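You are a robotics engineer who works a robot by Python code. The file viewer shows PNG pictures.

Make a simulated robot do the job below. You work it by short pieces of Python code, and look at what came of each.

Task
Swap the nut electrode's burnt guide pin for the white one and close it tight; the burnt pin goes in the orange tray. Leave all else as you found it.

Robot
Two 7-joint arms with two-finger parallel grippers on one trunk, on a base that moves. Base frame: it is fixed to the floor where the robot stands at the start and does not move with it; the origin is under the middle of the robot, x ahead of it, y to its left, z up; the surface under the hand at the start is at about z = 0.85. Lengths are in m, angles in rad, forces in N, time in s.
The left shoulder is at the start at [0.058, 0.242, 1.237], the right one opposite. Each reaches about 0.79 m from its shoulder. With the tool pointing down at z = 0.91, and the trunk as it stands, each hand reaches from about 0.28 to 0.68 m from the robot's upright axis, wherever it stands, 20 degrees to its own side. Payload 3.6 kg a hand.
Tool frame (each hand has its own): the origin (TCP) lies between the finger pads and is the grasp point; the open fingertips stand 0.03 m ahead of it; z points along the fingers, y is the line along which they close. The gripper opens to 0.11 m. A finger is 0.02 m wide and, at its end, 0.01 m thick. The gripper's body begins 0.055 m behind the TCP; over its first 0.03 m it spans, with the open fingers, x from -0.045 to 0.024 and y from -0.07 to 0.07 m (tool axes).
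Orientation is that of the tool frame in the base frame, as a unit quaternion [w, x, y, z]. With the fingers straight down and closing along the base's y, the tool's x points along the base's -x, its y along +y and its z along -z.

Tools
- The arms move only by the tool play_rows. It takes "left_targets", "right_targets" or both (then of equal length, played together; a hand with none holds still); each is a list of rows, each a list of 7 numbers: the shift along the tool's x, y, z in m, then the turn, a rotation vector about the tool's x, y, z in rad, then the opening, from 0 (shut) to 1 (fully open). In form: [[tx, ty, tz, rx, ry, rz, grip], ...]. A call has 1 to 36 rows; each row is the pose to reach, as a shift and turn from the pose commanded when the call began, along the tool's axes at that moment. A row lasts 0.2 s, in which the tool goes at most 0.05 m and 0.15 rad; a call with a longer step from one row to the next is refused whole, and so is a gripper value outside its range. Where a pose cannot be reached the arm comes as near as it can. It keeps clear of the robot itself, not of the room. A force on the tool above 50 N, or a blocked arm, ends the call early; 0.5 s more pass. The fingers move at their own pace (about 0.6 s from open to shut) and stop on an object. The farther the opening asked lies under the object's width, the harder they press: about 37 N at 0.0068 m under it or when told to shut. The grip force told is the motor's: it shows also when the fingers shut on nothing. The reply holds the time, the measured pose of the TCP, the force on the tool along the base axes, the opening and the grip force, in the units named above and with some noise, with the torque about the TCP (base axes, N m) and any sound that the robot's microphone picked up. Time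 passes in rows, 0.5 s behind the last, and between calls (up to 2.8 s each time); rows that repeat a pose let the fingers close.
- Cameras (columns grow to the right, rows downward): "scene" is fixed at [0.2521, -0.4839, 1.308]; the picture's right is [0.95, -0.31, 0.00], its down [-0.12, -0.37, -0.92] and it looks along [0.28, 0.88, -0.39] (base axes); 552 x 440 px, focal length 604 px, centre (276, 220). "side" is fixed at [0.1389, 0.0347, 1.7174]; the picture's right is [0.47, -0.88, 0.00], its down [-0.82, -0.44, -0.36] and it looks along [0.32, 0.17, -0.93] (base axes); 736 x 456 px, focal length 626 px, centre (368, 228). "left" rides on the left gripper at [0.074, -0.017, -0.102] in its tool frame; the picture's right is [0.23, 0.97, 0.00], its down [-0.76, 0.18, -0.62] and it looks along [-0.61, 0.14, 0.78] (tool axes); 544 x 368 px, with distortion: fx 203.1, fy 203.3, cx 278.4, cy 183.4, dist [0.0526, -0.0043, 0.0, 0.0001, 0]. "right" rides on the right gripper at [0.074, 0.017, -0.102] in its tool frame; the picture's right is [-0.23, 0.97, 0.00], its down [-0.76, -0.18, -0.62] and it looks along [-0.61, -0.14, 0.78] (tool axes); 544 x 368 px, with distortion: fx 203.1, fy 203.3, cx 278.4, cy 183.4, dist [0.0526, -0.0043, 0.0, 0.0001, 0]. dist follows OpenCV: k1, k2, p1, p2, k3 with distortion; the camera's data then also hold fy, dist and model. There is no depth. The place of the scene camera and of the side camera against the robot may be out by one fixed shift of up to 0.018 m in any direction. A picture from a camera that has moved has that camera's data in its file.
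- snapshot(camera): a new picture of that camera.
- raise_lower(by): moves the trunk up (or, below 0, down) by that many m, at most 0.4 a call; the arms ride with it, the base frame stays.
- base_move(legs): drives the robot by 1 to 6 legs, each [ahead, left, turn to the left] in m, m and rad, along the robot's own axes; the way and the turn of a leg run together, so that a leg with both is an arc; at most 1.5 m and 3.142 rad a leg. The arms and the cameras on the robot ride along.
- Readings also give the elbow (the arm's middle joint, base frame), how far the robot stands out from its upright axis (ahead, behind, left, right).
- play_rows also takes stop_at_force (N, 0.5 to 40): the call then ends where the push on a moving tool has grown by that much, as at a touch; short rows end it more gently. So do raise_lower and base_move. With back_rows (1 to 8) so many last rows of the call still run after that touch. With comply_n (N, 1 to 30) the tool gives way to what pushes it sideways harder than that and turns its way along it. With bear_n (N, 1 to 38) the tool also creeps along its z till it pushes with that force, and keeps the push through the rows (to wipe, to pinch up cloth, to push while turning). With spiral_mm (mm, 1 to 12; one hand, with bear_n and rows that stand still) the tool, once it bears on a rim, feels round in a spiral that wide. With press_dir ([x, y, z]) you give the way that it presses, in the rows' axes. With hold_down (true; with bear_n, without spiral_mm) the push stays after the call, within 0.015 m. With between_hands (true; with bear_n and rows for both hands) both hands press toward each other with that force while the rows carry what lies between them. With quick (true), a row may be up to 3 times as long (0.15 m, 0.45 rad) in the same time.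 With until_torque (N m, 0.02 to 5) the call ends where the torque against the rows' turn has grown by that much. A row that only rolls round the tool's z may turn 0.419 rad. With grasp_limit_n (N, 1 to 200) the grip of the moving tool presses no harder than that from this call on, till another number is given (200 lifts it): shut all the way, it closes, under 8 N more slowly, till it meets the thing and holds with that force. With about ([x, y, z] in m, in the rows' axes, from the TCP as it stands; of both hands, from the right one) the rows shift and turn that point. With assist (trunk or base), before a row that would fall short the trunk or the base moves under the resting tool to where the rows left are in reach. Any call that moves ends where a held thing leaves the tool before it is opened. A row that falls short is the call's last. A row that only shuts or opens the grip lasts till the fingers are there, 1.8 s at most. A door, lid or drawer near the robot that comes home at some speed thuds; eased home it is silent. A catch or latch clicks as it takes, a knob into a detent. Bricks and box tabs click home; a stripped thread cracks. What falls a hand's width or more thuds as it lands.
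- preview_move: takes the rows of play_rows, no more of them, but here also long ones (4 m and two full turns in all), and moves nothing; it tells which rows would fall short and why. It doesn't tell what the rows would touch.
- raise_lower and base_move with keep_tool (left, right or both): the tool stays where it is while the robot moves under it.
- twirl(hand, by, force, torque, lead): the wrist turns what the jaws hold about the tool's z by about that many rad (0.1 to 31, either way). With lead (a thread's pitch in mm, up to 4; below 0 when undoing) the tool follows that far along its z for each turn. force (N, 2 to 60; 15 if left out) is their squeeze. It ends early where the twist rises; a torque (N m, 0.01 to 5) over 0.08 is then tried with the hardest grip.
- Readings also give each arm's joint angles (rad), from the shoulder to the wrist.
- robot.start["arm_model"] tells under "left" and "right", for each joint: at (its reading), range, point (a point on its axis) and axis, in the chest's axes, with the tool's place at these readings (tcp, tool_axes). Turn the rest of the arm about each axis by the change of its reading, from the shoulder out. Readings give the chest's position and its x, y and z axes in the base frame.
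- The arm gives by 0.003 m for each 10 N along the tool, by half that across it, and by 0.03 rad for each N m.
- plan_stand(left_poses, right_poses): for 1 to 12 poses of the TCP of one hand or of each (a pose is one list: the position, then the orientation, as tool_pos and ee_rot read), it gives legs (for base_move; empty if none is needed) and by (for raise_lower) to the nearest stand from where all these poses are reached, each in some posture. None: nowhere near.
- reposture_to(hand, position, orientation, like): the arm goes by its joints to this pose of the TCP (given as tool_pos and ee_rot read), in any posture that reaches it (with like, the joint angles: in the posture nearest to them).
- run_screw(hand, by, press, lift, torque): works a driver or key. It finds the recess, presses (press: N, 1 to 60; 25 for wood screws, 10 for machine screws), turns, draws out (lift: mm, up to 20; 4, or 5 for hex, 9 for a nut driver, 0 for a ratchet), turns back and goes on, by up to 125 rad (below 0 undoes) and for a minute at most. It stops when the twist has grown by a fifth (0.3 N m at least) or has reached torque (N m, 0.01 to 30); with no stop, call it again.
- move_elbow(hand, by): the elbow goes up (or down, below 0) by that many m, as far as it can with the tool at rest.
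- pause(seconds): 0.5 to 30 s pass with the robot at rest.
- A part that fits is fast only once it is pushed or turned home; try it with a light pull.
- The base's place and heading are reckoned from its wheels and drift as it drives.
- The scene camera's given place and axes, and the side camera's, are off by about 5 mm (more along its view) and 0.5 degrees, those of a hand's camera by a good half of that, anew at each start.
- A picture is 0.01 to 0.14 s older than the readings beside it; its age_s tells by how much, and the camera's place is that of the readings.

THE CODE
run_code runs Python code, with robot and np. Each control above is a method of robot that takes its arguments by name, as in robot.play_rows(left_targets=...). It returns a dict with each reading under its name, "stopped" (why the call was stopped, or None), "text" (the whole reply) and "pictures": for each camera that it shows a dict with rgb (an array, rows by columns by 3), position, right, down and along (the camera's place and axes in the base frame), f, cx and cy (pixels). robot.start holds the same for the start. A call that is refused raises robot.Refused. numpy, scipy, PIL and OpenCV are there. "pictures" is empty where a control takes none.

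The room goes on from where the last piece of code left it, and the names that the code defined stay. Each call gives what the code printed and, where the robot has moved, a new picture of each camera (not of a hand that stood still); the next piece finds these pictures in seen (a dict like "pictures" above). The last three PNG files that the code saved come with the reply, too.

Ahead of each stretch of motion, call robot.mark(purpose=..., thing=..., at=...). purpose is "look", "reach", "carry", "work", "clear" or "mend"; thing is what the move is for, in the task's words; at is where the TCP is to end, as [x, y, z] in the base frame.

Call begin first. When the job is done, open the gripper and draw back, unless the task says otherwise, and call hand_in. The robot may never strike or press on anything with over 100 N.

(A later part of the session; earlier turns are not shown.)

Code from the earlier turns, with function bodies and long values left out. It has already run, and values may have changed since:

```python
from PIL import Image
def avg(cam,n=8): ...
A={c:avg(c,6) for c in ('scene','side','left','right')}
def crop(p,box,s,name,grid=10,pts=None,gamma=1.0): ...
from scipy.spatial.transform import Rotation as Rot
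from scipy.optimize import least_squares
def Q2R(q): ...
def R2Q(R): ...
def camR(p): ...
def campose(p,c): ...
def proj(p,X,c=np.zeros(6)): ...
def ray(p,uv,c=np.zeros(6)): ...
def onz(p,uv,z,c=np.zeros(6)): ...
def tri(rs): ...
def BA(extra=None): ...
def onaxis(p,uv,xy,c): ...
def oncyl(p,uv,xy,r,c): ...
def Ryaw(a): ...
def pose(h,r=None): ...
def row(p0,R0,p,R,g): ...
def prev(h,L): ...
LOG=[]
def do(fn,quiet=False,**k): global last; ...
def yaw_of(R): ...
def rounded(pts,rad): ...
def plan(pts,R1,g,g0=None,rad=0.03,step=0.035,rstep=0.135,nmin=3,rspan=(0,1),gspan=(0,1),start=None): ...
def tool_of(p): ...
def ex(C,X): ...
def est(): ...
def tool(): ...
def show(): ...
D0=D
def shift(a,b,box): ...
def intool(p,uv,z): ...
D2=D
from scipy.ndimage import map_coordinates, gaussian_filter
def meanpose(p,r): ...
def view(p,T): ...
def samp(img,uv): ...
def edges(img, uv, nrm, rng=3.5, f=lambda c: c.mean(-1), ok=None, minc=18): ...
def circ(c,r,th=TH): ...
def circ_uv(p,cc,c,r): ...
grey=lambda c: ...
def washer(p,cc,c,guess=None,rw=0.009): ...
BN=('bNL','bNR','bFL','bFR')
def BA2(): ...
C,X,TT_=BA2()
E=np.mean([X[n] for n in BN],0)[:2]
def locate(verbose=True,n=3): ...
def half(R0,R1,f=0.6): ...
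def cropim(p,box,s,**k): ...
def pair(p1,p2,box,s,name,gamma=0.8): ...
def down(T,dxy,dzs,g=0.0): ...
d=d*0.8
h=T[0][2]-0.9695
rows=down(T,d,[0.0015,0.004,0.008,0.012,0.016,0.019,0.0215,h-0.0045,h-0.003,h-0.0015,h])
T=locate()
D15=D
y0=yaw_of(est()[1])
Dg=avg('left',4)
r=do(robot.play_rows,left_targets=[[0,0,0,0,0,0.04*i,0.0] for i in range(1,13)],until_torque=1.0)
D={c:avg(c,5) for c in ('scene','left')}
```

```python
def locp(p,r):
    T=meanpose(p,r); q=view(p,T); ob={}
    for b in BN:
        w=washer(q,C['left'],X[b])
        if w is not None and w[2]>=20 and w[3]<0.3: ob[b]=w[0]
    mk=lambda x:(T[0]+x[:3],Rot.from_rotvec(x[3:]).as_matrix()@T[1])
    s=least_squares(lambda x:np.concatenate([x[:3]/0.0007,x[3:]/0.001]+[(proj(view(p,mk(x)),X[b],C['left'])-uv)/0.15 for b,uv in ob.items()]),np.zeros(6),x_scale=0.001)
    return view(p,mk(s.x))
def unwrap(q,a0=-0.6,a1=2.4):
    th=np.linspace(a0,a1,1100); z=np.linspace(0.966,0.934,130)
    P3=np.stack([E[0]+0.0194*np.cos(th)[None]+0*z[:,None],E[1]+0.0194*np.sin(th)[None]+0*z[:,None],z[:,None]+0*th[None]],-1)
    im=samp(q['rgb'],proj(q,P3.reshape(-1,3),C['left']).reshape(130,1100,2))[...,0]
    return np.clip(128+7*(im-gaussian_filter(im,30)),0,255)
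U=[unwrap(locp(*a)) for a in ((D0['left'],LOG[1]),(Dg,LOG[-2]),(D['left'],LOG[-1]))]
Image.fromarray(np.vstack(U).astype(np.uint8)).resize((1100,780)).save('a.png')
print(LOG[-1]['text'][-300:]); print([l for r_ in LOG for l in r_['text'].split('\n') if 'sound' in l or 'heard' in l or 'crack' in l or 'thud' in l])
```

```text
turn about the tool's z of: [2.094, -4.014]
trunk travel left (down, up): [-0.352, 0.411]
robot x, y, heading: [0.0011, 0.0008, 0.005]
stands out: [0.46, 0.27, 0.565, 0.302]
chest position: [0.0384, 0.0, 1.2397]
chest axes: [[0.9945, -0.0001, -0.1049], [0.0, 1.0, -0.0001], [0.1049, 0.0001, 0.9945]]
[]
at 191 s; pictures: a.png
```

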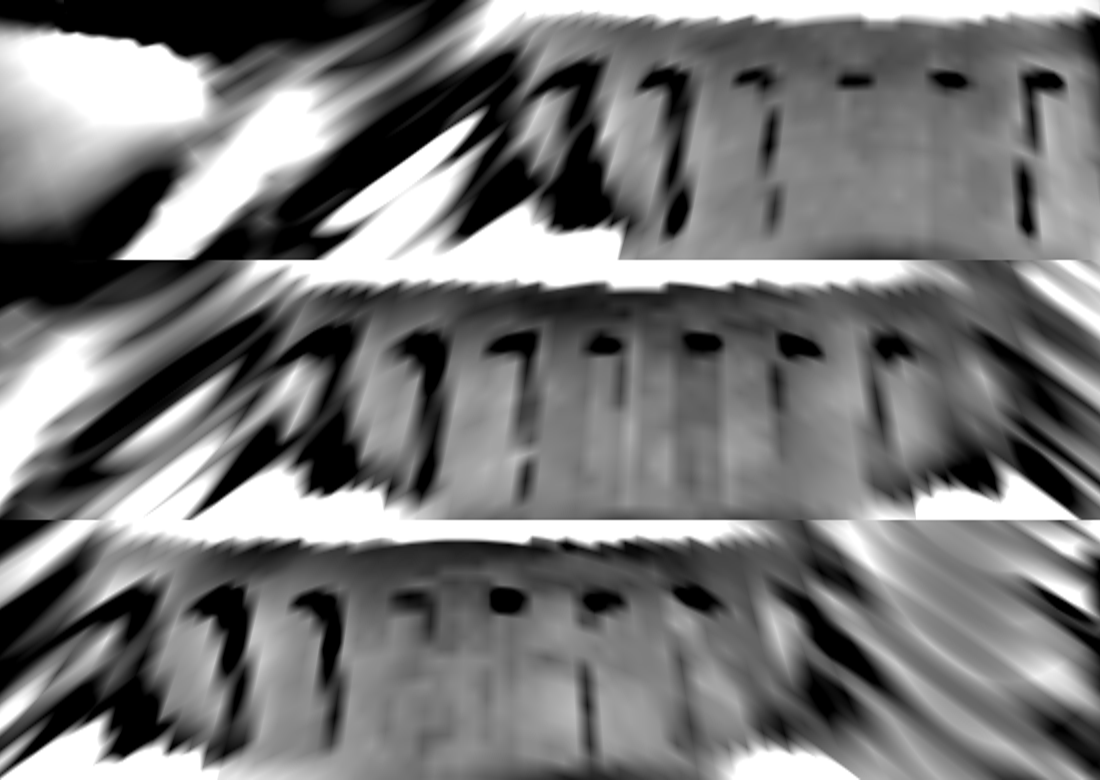

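```python
r=do(robot.play_rows,left_targets=[[0,0,-0.0012*i,0,0,0,0.0] for i in range(1,5)],stop_at_force=7)
print(shift(D['scene'],avg('scene',4),(174,231,186,258)))
assert r['stopped'] or r['left_contact_force'][2]<-5
robot.mark(purpose='clear',thing="nut electrode's cap",at=[0.34,0.34,1.14])
st=est()
rows=[[0,0,0,0,0,0,0.55]]*2+plan([[st[0][0],st[0][1],1.09],[0.34,0.34,1.14]],None,1.0,g0=0.55,gspan=(0,0.7),rad=0.04,step=0.035,start=st)
pv=robot.preview_move(left_targets=rows)['text'];print(pv); assert 'every row' in pv
r=do(robot.play_rows,left_targets=rows)
F={c:avg(c,6) for c in ('scene','side')}
pair(A['scene'],F['scene'],(125,165,260,345),4.5,'a.png',gamma=1)
pair(A['side'],F['side'],(240,120,530,290),2.4,'b.png',gamma=1)
print('cap',shift(A['scene'],F['scene'],(169,231,203,256)),'block',shift(A['scene'],F['scene'],(370,335,425,385)),'tray',shift(A['scene'],F['scene'],(140,195,168,222)),'card',shift(A['scene'],F['scene'],(440,105,512,160)))
```

```text
t: 192.5
left_tool_pos: [0.3741, 0.2517, 0.9715]
left_ee_rot: [-0.001, 0.978, 0.21, 0.003]
left_contact_force: [3.4, 0.2, 0.4]
left_torque: [-0.5, -0.25, -0.27]
left_width: 0.0356
left_grasp_force: 33.2
left_joint angles: [1.248, 1.052, -1.349, 2.201, 1.922, -1.909, -0.979]
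left joints allow a turn about the tool's z of: [2.094, -4.014]
robot x, y, heading: [0.0011, 0.0008, 0.005]
chest position: [0.0389, 0.0012, 1.2396]
stopped in row 4 (left hand): the force on the tool changed by as much as was asked; the commanded pose now lies on the row's line, as far along as the tool got
[ 0.9991  0.     -0.    ]
every row is in reach
t: 195.4
left_tool_pos: [0.3399, 0.3406, 1.1404]
left_ee_rot: [-0.001, 0.977, 0.214, 0.001]
left_contact_force: [-0.1, -0.4, 0.6]
left_torque: [0.03, -0.02, 0.01]
left_width: 0.1074
left_grasp_force: 0.1
left_joint angles: [1.728, 1.368, -1.276, 2.25, 2.648, -2.313, -0.949]
left joints allow a turn about the tool's z of: [2.269, -4.014]
robot x, y, heading: [0.0011, 0.0008, 0.005]
chest position: [0.0384, 0.001, 1.2396]
cap [ 0.9555 -0.2    -0.    ] block [ 1.  0. -0.] tray [ 0.9476 -0.1    -0.    ] card [ 1.  0. -0.]
at 195 s; pictures: scene, left, side, a.png, b.png
```

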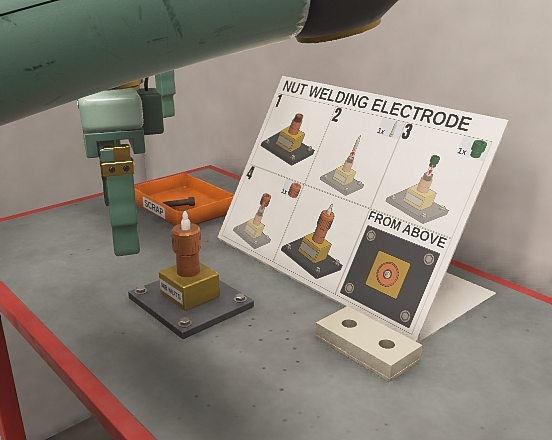

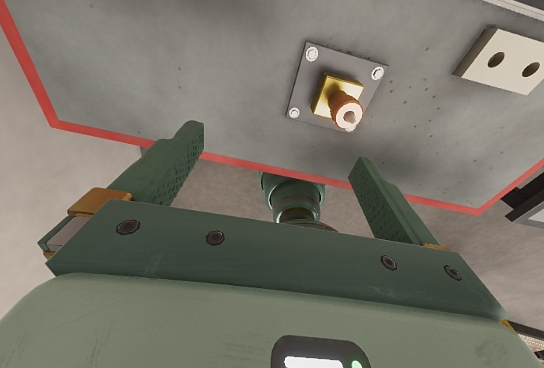

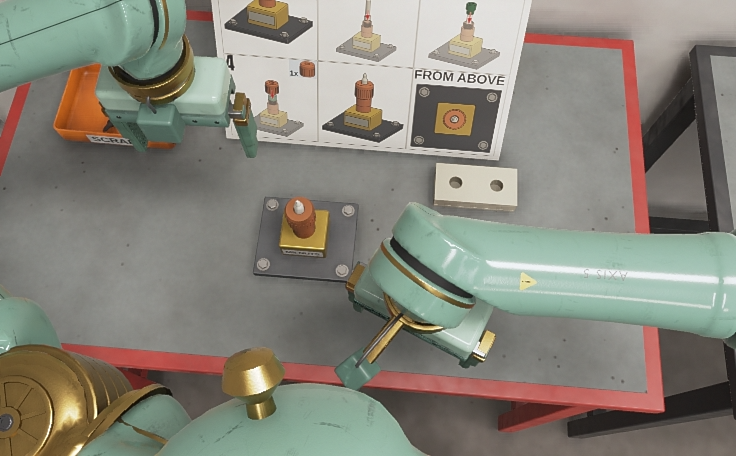

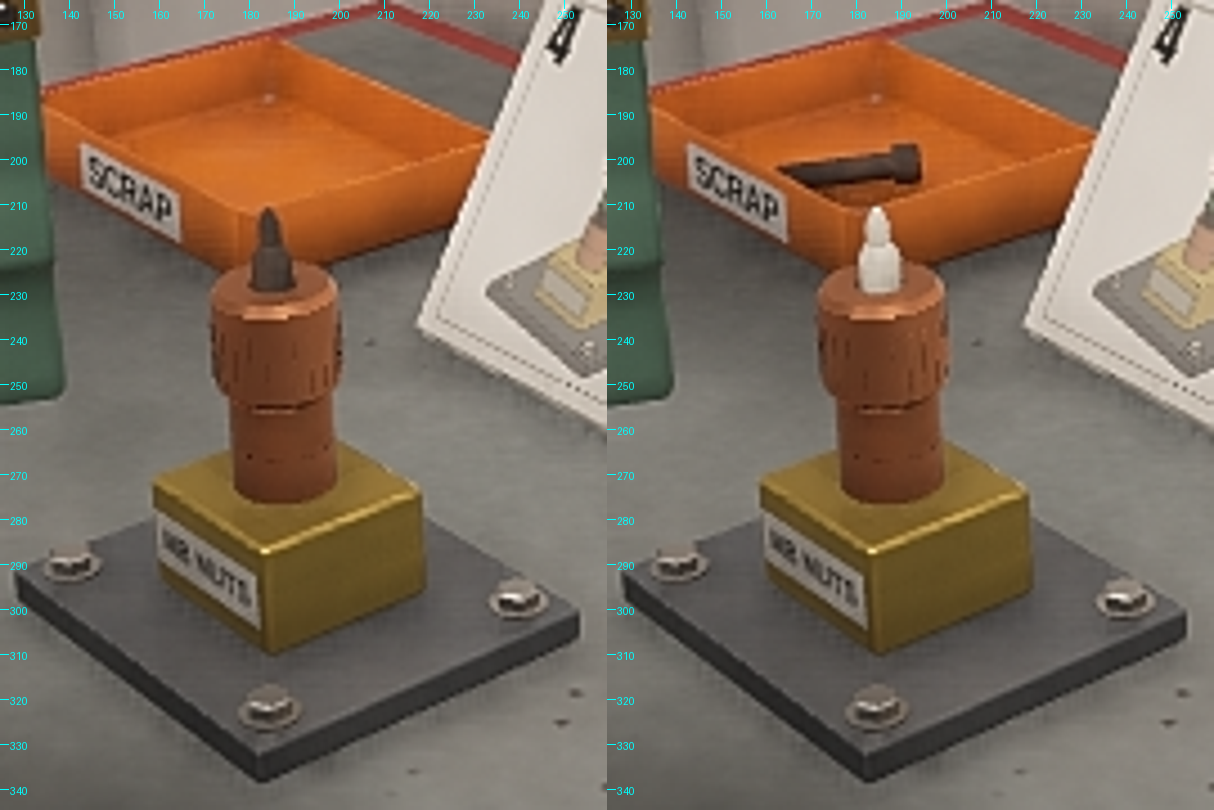

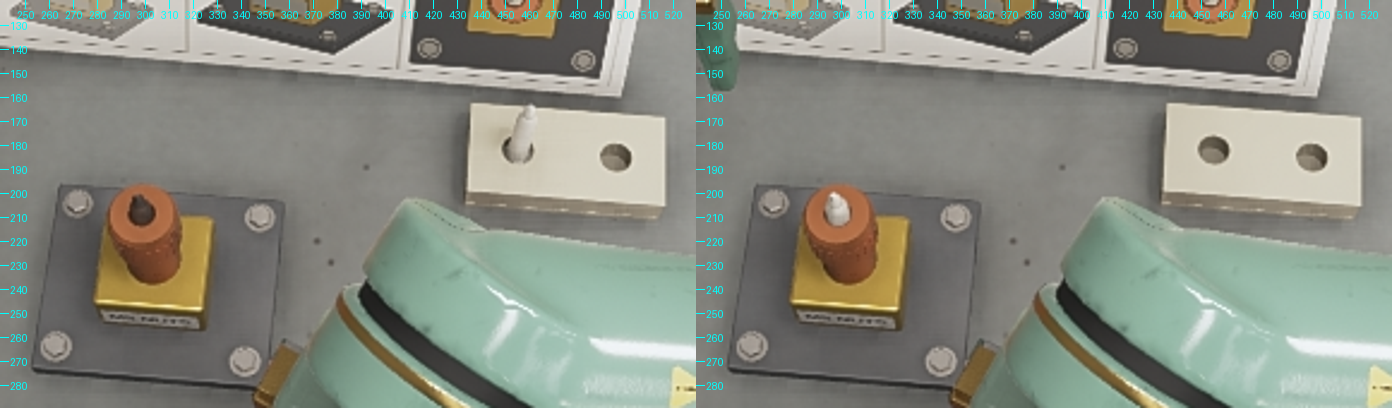

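Request:
hand_in()

```text
Handed in.
```

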